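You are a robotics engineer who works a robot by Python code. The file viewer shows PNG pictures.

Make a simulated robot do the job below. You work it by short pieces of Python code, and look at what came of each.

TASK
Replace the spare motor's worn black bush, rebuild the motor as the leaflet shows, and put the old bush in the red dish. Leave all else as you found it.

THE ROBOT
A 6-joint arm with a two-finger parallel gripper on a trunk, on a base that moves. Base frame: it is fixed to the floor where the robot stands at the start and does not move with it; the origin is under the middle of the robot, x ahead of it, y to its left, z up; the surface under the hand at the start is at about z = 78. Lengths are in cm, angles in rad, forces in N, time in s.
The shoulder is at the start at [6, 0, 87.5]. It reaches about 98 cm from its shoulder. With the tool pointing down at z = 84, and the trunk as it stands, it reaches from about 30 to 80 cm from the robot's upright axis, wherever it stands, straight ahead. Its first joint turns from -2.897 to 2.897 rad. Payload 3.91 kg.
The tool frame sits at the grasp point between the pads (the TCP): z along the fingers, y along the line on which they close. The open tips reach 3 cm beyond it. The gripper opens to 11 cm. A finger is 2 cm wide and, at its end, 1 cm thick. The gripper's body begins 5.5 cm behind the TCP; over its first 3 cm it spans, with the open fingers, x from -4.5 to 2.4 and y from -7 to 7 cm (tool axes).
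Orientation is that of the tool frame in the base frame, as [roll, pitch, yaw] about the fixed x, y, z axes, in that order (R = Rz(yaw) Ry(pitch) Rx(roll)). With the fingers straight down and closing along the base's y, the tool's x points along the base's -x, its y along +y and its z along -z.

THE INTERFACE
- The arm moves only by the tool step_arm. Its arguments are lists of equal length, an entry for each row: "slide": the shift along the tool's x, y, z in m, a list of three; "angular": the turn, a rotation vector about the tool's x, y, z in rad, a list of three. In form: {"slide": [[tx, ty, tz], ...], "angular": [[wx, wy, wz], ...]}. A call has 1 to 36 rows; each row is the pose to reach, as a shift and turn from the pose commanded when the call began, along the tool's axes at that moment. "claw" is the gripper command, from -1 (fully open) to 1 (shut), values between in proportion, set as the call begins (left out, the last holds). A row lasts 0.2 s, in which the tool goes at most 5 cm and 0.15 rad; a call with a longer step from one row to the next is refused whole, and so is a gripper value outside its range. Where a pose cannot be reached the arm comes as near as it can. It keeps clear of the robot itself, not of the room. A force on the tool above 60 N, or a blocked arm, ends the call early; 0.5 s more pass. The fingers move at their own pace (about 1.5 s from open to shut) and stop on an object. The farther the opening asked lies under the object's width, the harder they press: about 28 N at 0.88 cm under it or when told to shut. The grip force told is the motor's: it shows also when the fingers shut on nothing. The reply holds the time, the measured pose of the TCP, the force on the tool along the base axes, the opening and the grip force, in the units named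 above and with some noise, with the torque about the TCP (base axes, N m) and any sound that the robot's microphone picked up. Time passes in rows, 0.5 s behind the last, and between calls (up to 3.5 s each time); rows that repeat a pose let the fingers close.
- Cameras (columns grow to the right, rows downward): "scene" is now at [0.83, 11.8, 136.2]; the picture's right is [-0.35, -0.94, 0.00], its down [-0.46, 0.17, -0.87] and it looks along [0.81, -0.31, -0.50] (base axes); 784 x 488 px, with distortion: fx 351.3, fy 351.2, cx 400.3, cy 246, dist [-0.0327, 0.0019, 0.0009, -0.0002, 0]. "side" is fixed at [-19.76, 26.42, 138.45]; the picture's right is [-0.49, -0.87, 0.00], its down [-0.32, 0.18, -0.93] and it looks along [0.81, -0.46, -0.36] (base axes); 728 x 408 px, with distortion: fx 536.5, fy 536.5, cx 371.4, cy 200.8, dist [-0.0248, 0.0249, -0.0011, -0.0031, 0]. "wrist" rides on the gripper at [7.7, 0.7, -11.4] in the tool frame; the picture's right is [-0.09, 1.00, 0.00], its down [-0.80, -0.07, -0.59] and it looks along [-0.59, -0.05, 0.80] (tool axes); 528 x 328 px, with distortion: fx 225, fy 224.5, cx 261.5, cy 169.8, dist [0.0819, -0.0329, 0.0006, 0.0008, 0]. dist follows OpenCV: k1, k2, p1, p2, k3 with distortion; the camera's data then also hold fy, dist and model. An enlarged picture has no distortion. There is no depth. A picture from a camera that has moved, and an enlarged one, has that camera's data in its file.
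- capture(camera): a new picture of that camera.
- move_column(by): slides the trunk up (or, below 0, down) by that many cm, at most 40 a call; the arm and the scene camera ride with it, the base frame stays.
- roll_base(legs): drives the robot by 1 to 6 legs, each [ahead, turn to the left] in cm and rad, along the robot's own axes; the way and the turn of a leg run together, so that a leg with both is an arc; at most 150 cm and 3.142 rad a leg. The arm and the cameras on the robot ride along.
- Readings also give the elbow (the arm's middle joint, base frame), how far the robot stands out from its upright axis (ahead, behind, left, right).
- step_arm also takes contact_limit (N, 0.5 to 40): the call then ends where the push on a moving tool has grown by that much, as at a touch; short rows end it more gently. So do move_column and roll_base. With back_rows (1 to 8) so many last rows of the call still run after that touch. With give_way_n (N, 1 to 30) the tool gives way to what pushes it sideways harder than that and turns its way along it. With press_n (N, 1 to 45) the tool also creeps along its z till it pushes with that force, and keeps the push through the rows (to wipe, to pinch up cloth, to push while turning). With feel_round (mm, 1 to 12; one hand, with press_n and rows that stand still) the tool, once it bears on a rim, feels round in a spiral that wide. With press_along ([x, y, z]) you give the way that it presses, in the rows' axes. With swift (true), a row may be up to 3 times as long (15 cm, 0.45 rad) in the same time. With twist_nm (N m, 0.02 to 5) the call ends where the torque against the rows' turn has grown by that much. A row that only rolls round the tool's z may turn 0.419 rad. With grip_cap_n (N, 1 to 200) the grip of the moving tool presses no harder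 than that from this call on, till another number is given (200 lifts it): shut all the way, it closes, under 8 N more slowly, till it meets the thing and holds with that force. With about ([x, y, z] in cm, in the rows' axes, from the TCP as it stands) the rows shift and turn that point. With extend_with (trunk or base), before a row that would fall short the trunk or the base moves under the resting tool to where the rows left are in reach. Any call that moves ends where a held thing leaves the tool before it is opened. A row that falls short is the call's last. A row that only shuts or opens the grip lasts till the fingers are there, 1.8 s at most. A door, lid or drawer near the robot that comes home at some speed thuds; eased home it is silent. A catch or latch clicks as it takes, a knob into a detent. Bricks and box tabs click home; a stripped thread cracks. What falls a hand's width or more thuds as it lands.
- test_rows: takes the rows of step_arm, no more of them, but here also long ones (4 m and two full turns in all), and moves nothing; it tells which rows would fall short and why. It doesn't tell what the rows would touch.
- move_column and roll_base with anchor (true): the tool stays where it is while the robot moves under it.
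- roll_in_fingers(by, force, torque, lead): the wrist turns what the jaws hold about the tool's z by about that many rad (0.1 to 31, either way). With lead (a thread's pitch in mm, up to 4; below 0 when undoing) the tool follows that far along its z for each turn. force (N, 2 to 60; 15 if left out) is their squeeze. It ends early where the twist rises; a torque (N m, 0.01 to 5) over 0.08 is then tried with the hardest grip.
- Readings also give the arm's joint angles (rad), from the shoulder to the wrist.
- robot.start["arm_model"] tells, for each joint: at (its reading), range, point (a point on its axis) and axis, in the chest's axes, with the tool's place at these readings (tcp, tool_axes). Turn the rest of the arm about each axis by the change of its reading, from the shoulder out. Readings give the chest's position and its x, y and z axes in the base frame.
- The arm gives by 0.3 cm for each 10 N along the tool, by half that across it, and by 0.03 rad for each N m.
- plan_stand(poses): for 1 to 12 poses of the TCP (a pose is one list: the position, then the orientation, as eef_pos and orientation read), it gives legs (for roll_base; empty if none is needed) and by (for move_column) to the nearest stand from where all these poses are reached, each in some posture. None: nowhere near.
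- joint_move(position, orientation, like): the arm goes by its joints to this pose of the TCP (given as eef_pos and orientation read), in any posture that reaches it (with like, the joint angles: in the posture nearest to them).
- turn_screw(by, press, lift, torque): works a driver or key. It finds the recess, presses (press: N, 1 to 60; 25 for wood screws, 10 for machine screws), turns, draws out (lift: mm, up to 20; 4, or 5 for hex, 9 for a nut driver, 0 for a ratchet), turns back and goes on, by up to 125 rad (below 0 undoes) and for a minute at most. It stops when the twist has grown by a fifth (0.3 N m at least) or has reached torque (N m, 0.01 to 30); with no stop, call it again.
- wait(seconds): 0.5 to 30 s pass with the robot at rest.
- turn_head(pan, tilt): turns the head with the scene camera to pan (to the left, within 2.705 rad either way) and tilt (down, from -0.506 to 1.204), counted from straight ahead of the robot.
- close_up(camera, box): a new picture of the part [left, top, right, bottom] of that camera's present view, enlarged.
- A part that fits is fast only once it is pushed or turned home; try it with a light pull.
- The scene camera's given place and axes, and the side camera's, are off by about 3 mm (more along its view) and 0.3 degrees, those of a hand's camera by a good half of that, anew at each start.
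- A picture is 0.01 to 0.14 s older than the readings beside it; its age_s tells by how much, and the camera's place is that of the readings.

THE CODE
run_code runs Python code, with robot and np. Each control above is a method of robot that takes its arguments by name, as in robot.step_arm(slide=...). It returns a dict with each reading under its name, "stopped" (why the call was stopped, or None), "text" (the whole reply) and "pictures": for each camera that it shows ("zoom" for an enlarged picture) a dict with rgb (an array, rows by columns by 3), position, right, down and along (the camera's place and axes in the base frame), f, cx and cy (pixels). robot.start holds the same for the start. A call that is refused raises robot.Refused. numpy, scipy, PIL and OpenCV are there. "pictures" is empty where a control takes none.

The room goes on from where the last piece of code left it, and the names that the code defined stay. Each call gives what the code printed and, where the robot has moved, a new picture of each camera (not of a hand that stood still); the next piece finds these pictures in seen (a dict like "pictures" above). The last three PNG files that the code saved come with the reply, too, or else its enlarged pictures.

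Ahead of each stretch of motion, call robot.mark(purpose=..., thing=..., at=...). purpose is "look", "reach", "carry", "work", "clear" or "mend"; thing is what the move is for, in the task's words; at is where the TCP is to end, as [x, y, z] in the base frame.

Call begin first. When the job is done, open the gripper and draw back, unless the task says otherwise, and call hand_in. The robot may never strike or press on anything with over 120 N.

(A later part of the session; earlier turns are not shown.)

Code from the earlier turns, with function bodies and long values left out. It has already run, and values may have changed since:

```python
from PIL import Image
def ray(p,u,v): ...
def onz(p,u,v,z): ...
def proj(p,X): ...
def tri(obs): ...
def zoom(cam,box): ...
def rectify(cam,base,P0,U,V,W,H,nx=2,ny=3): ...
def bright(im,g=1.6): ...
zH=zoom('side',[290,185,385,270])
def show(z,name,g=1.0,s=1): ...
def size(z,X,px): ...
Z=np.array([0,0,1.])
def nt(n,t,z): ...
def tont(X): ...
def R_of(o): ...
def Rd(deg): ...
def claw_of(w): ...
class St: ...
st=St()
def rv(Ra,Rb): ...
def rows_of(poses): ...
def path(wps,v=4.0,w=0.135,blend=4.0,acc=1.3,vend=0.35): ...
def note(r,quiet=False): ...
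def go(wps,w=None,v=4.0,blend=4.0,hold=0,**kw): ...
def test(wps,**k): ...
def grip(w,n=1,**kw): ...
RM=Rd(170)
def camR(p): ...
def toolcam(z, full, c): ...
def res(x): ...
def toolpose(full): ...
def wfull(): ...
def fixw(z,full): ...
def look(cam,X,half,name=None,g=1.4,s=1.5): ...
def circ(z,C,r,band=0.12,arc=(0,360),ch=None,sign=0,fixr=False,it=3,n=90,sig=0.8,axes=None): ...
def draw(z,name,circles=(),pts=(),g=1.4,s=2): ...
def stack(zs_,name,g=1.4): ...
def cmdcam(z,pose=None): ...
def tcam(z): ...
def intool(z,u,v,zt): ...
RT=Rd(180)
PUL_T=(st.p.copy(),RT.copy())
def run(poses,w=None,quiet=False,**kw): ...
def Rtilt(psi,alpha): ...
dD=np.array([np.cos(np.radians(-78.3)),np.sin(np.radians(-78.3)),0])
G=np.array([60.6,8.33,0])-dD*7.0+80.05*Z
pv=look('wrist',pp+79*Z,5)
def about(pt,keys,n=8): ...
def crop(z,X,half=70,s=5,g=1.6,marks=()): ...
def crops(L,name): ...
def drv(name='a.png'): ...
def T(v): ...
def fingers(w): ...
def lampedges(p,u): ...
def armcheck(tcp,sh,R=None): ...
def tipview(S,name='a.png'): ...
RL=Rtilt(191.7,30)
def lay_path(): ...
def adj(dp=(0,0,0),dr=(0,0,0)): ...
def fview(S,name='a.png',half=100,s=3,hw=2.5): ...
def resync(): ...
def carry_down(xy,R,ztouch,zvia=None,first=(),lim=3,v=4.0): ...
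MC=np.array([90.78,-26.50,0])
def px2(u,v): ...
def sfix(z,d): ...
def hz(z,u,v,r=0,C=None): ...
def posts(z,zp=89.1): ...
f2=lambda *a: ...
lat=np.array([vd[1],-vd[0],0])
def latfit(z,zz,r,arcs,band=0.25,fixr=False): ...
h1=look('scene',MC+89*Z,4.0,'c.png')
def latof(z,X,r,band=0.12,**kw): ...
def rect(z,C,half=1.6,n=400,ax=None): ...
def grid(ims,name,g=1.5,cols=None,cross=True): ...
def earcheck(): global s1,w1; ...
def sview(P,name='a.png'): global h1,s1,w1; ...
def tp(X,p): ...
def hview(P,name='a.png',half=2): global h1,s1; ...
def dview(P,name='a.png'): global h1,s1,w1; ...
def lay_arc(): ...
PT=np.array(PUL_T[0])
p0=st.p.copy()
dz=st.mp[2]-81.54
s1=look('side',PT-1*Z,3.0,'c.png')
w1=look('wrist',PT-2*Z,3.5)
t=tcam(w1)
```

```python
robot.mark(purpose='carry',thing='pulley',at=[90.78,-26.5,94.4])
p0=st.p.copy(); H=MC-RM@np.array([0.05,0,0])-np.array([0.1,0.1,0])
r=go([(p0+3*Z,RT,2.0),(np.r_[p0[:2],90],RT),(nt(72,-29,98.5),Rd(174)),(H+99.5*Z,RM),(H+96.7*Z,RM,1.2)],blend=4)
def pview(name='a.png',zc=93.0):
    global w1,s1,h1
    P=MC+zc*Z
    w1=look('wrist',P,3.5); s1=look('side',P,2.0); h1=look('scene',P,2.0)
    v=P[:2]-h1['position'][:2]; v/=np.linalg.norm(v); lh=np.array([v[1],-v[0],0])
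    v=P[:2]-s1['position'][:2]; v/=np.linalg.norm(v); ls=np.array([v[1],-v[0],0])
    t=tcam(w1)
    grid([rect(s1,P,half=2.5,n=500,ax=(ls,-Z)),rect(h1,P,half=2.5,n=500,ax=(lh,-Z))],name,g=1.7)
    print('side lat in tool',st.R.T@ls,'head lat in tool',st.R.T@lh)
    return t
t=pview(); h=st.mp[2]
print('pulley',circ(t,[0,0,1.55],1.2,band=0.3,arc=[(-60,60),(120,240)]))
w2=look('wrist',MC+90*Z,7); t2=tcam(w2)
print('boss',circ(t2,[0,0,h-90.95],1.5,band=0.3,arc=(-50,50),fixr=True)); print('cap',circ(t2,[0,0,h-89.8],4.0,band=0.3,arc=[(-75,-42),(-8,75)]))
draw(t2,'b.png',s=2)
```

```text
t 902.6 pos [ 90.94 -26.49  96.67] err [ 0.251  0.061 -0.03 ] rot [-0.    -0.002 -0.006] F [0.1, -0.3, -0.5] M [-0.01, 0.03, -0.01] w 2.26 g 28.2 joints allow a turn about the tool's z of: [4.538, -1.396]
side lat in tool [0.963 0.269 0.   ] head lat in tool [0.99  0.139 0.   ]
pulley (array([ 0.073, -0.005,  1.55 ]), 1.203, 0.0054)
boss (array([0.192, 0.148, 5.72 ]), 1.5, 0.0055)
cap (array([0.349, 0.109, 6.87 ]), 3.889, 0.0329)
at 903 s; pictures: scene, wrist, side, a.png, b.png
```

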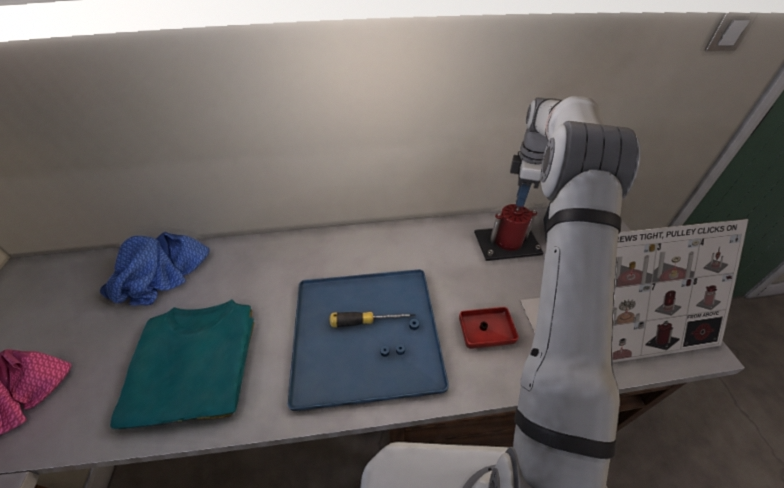

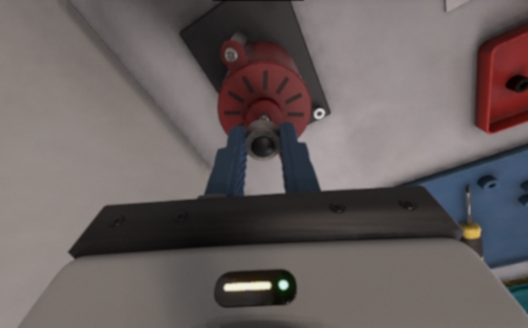

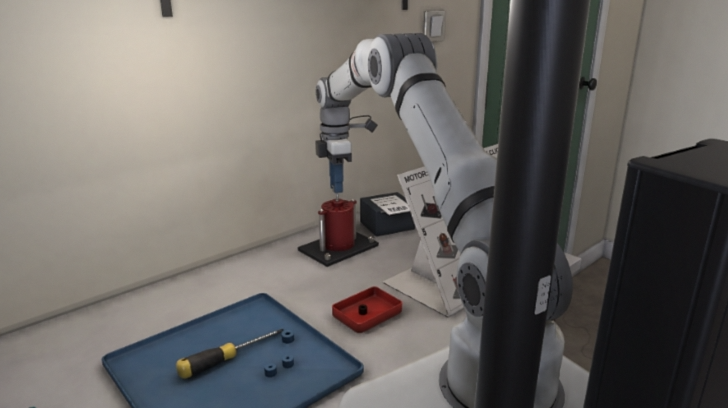

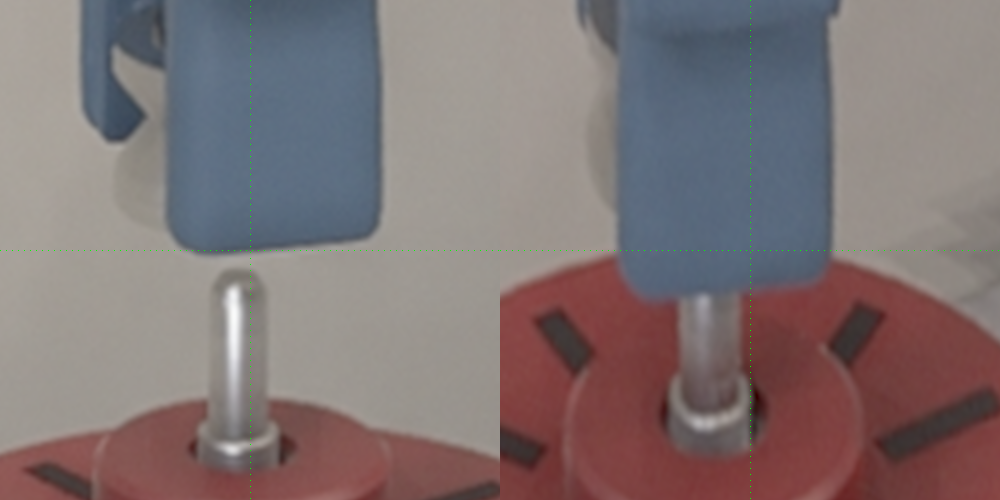

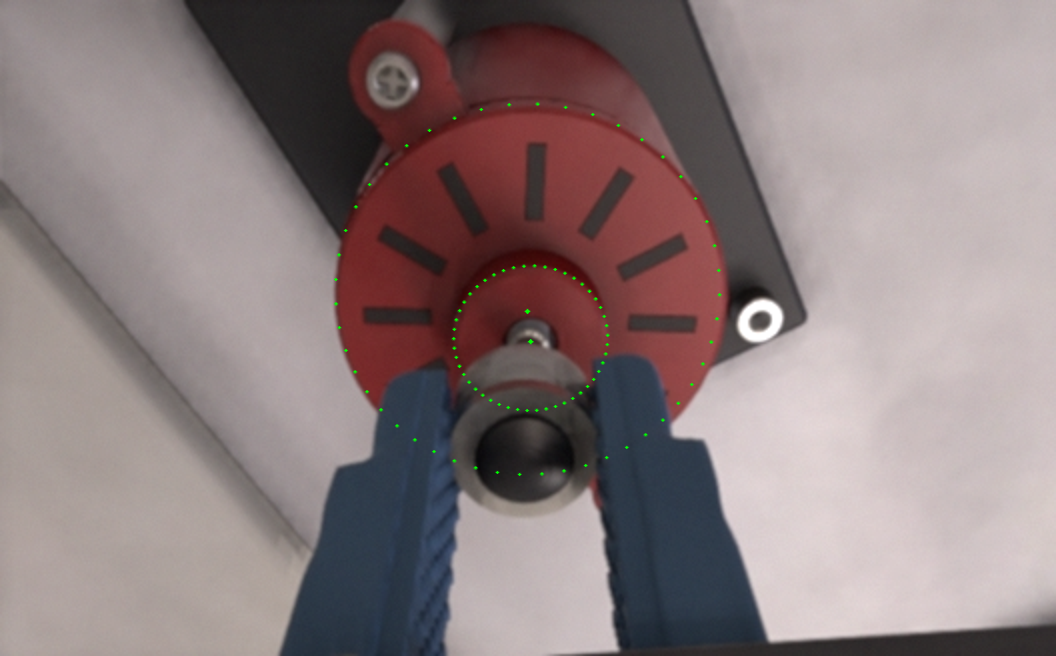

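```python
tg=T([0.05,0.15,0])
r=go([(np.r_[tg[:2],96.3],RM,0.25),(np.r_[tg[:2],93.9],RM,0.2)],contact_limit=4,blend=0.1)
print(r['text'])
t=pview(zc=92.3); print('pulley',circ(t,[0,0,1.55],1.2,band=0.3,arc=[(-60,60),(120,240)]))
```

```text
t 906.0 pos [ 90.78 -26.43  94.33] err [ 0.248  0.144 -0.001] rot [-0.001 -0.004 -0.006] F [-0.1, 0.5, 0.0] M [0.01, -0.01, -0.03] w 2.26 g 28.2 joints allow a turn about the tool's z of: [4.538, -1.396] heard: snap stopped in row 14: the force on the tool changed by as much as was asked; the commanded pose now lies on the row's line, as far along as the tool got
cmd now [ 90.532 -26.574  94.331]
time_s: 906.0
eef_pos: [90.78, -26.43, 94.33]
orientation: [-3.138, 0.0, -1.751]
force: [-0.1, 0.5, 0.0]
moment: [0.01, -0.01, -0.03]
grip_width: 2.26
grip_force: 28.2
joint angles: [0.182, 0.909, 0.0, 1.093, 0.0, 1.138, -1.524]
elbow: [55.71, -21.94, 126.93]
joints allow a turn about the tool's z of: [4.538, -1.396]
trunk travel left (down, up): [-47.9, 13.1]
robot x, y, heading: [16.23, -17.54, 0.047]
stands out: [80.0, 26.0, 26.3, 26.3]
chest position: [16.19, -17.62, 105.4]
chest axes: [[0.9988, 0.0495, -0.0002], [-0.0495, 0.9988, 0.0], [0.0002, 0.0, 1.0]]
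head pan, tilt: [0.052, 0.799]
heard: snap
stops so far: 1
stopped in row 14: the force on the tool changed by as much as was asked; the commanded pose now lies on the row's line, as far along as the tool got
side lat in tool [0.963 0.269 0.   ] head lat in tool [0.99  0.139 0.   ]
pulley (array([ 0.07 , -0.005,  1.55 ]), 1.211, 0.0045)
at 906 s; pictures: scene, wrist, side, a.png
```

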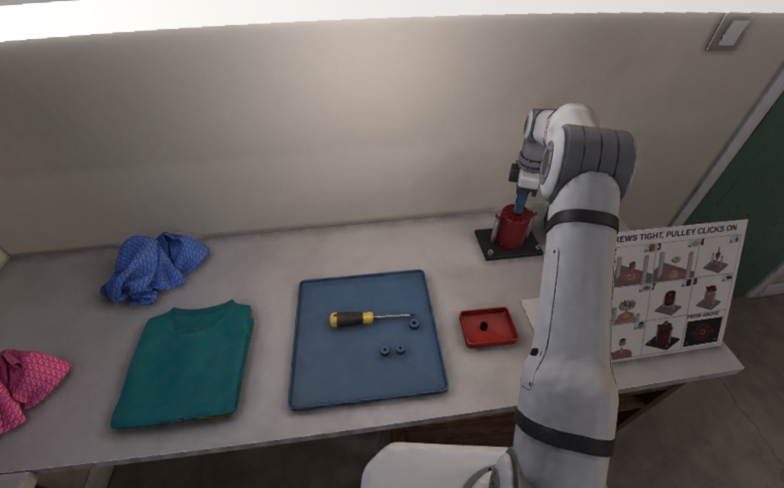

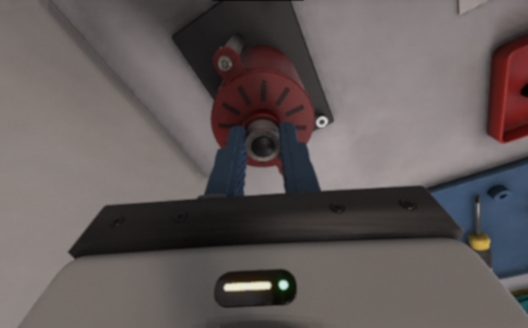

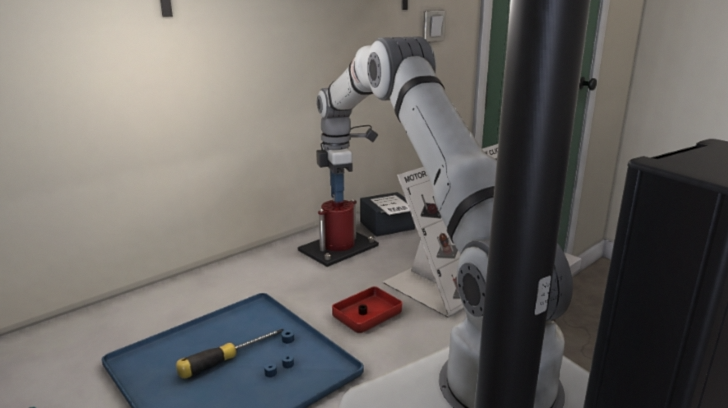

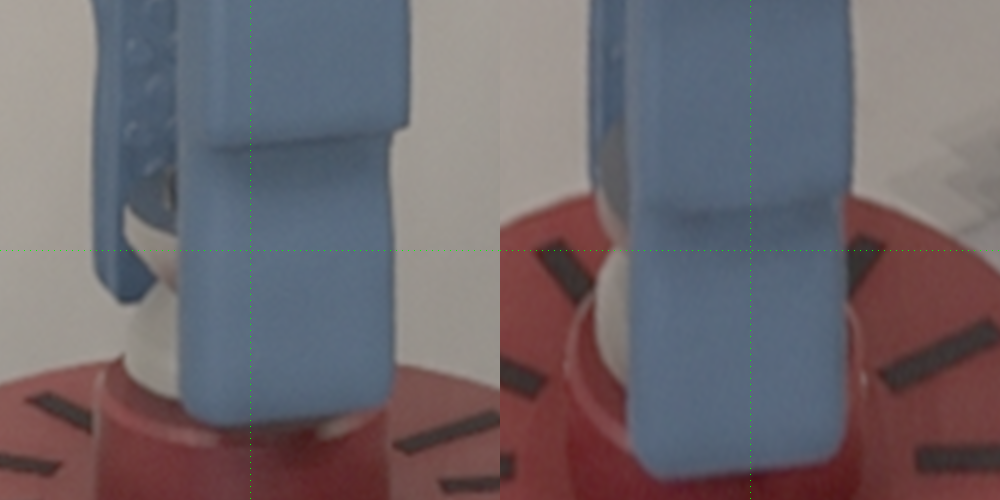

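```python
robot.mark(purpose='work',thing='pulley',at=list(st.p+0.18*Z))
pS=st.p.copy(); sP0=s1
r=run([(pS+k*Z,RM) for k in (0.05,0.10,0.15,0.18,0.18,0.18,0.18)],contact_limit=5)
t=pview(zc=92.3); print('pulley',circ(t,[0,0,1.55],1.2,band=0.3,arc=[(-60,60),(120,240)]))
```

```text
t 907.5 pos [ 90.74 -26.47  94.35] err [ 0.208  0.104 -0.161] rot [-0.001 -0.004 -0.006] F [2.8, 0.7, -3.8] M [0.06, -0.07, -0.01] w 2.26 g 28.1 mean force: [1.94, 0.62, -4.0] joints allow a turn about the tool's z of: [4.538, -1.396]
side lat in tool [0.963 0.269 0.   ] head lat in tool [0.99  0.139 0.   ]
pulley (array([ 0.069, -0.008,  1.55 ]), 1.212, 0.0)
at 908 s; pictures: scene, wrist, side, a.png
```

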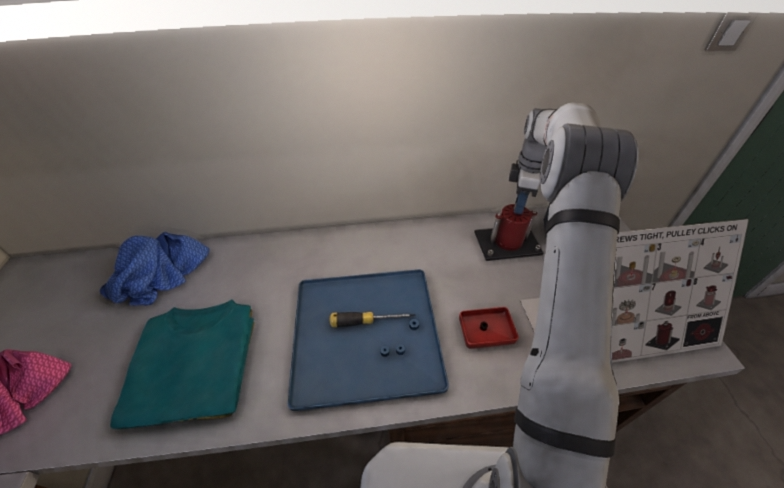

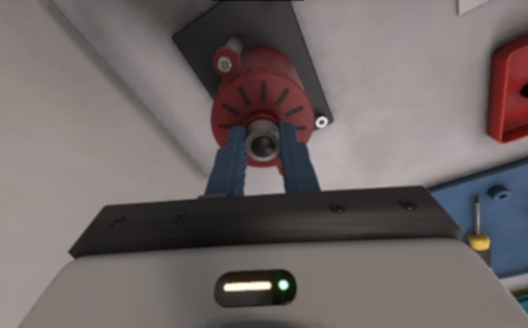

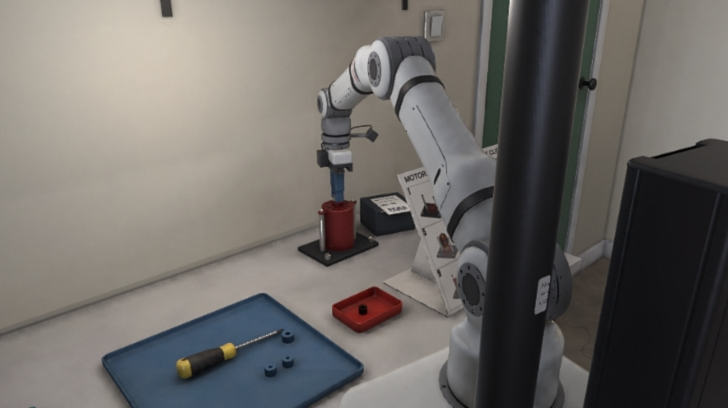

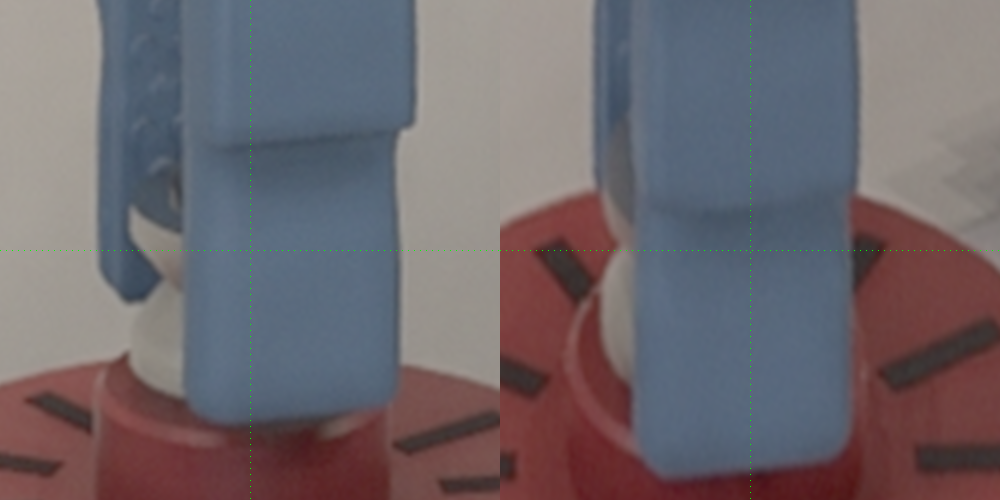

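```python
robot.mark(purpose='clear',thing='pulley',at=list(nt(70,-27,101)))
r=run([(pS+0.05*Z,RM),(pS+0.05*Z,RM)],w=11)
r=go([(pS+4*Z,RM,2.0),(pS+7*Z,RM),(nt(70,-27,101),RM)],blend=3)
sF=look('side',MC+86*Z,8,'a.png'); hF=look('scene',MC+86*Z,8,'b.png')
ims=[rect(z_,MC+86.5*Z,half=8.5,n=680,ax=(lat,-Z)) for z_ in (zH,sF)]
grid(ims,'c.png',g=1.5,cross=False)
```

```text
t 908.9 pos [ 90.76 -26.5   94.64] err [0.228 0.074 0.259] rot [ 0.001 -0.004 -0.006] F [-0.3, 0.4, -0.5] M [0.04, -0.02, -0.01] w 10.99 g 0.1 joints allow a turn about the tool's z of: [4.538, -1.396]
t 911.9 pos [ 74.68  -8.99 101.19] err [0.221 0.225 0.19 ] rot [ 0.001 -0.004 -0.006] F [0.2, 0.8, -0.4] M [-0.02, 0.02, 0.0] w 10.99 g 0.1 joints allow a turn about the tool's z of: [4.189, -1.745]
at 912 s; pictures: scene, wrist, side, a.png, b.png, c.png
```

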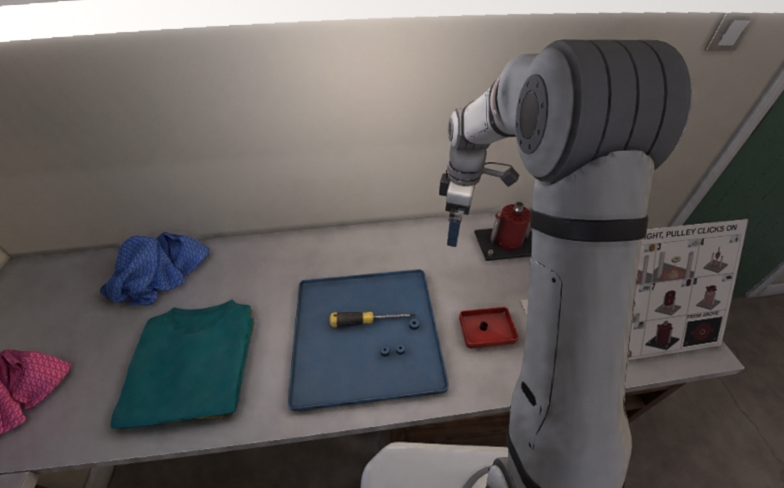

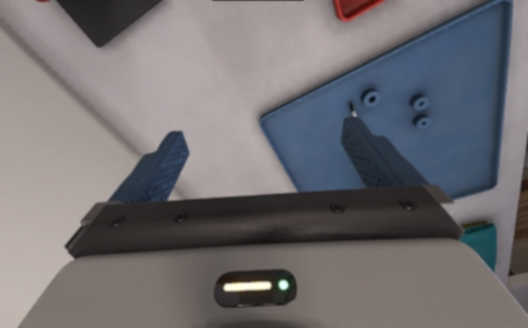

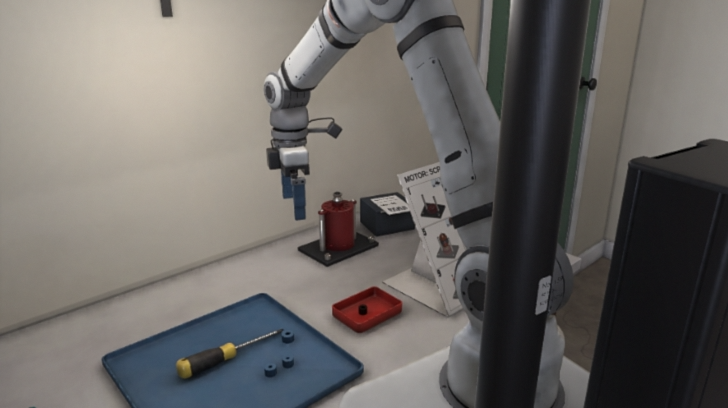

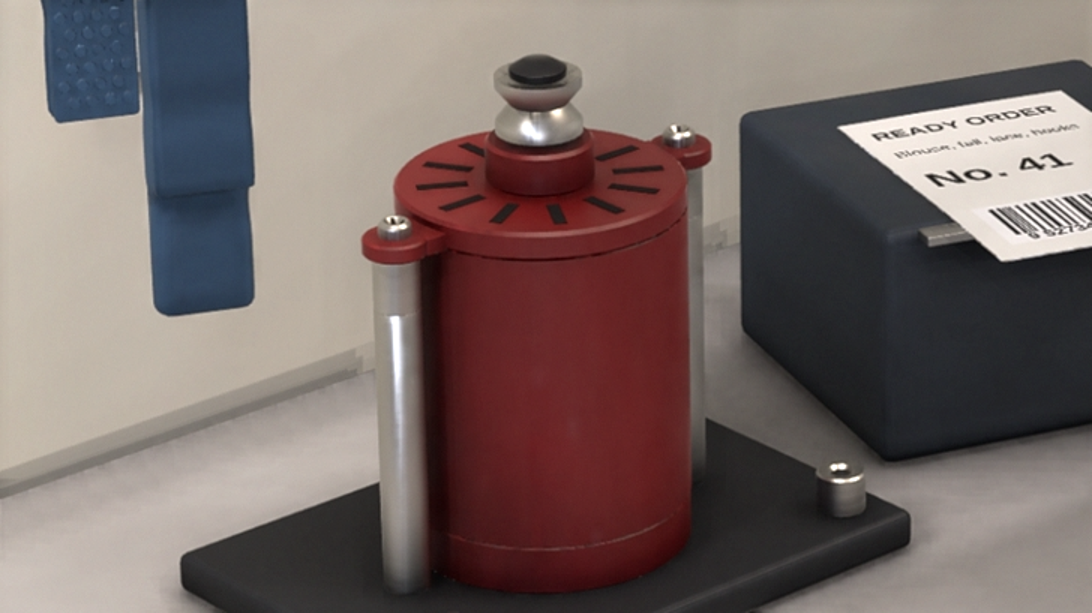

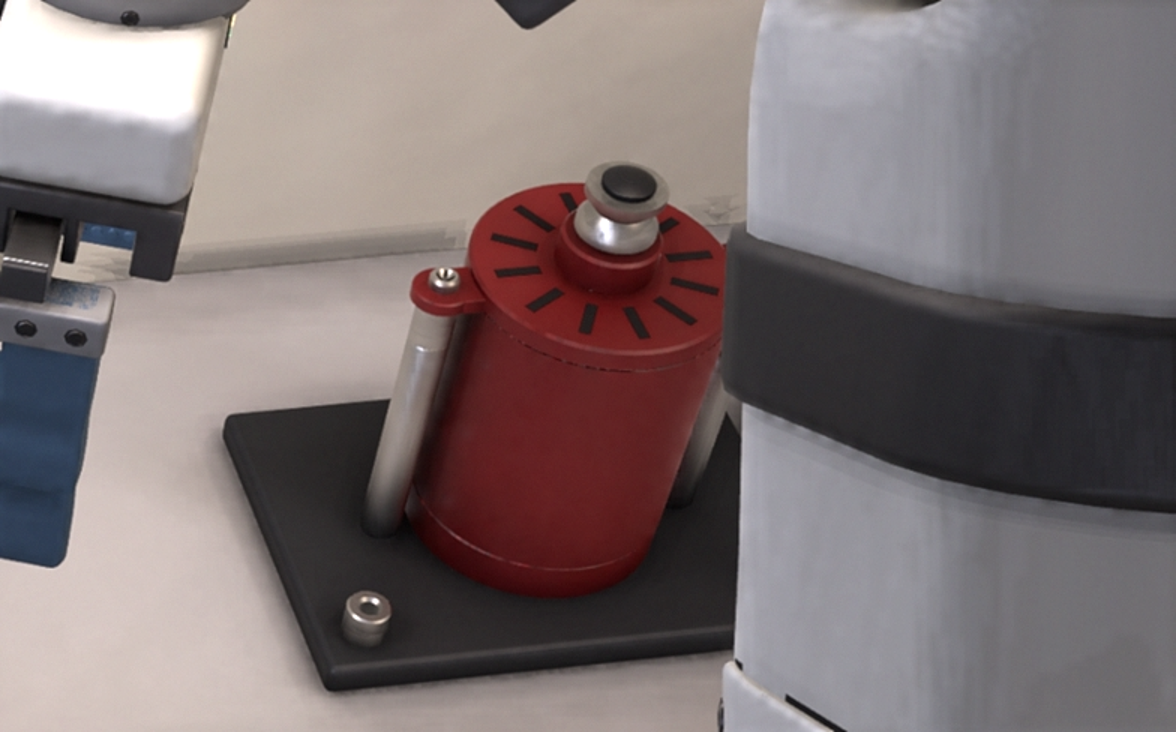

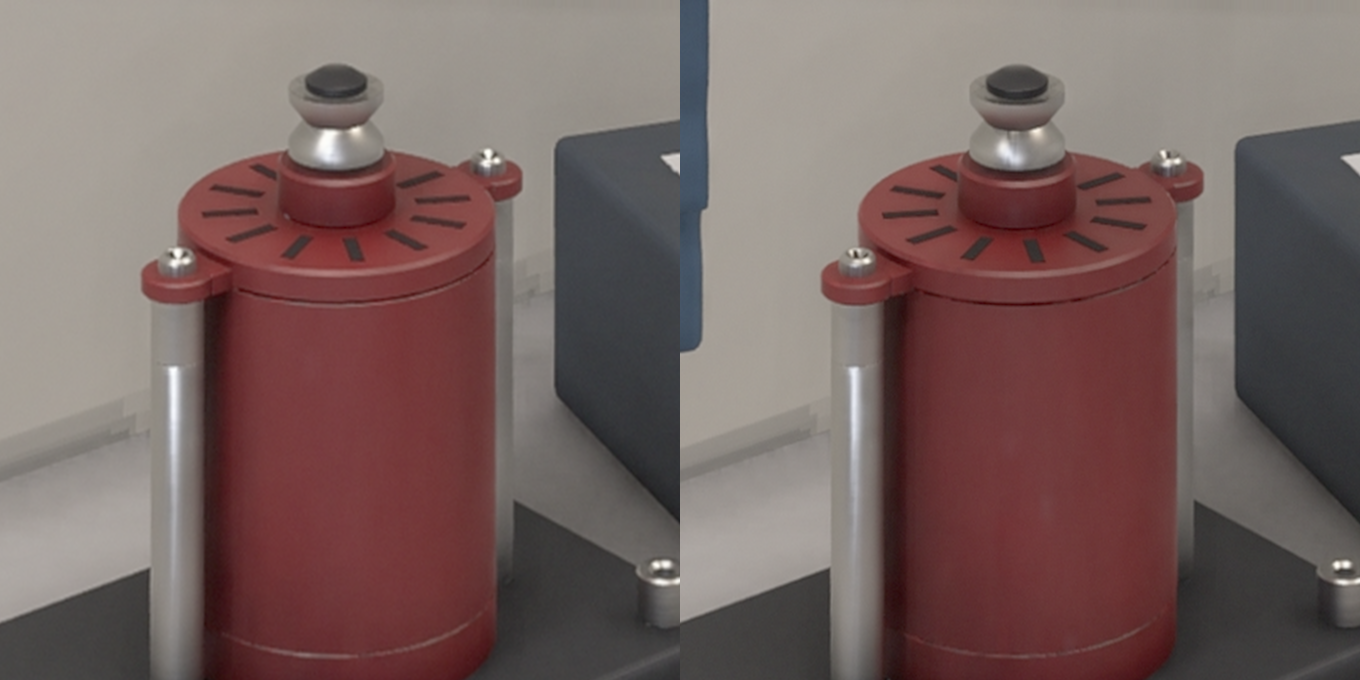

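```python
now=robot.capture(camera='side')['pictures']['side']
Image.fromarray(np.vstack([robot.start['pictures']['side']['rgb'],now['rgb']])).resize((1092,1224),Image.LANCZOS).save('a.png')
z=zoom('scene',[280,255,540,420]); show(z,'b.png',1.3,1.5)
snd=[(e['time_s'],[l_ for l_ in e['text'].split('\n') if l_.startswith('heard')]) for e in st.log if 'heard' in e['text']]
print(snd)
```

```text
[(29.7, ['heard: pop']), (906.0, ['heard: snap'])]
at 912 s; pictures: a.png, b.png
```

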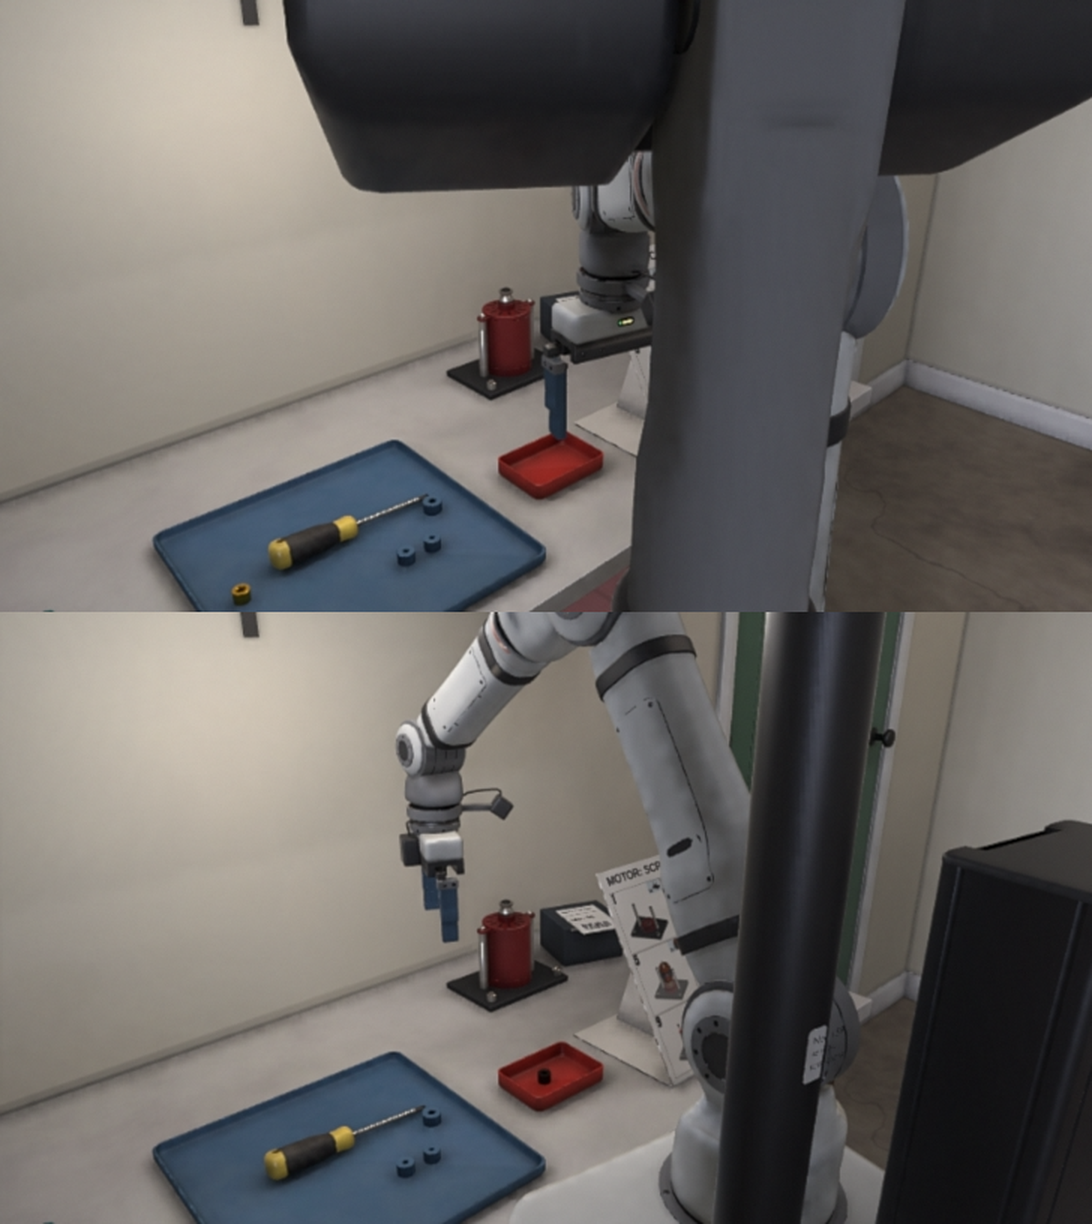

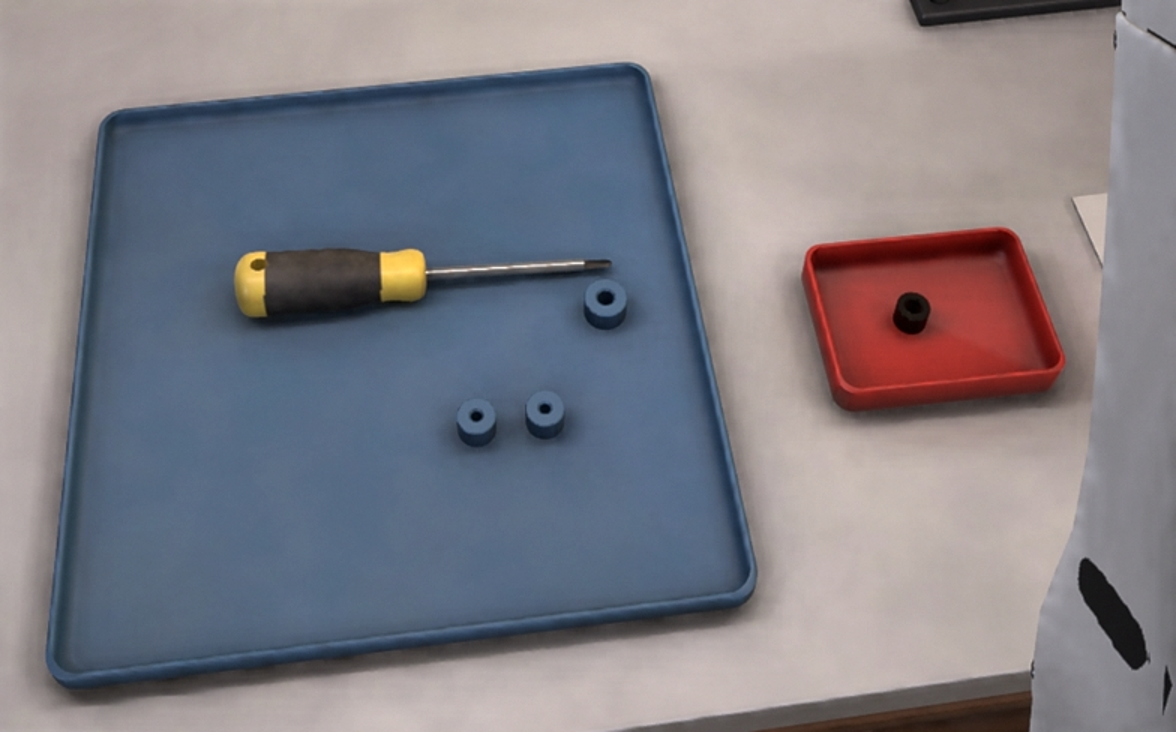

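Request:
hand_in()

```text
Handed in.
```

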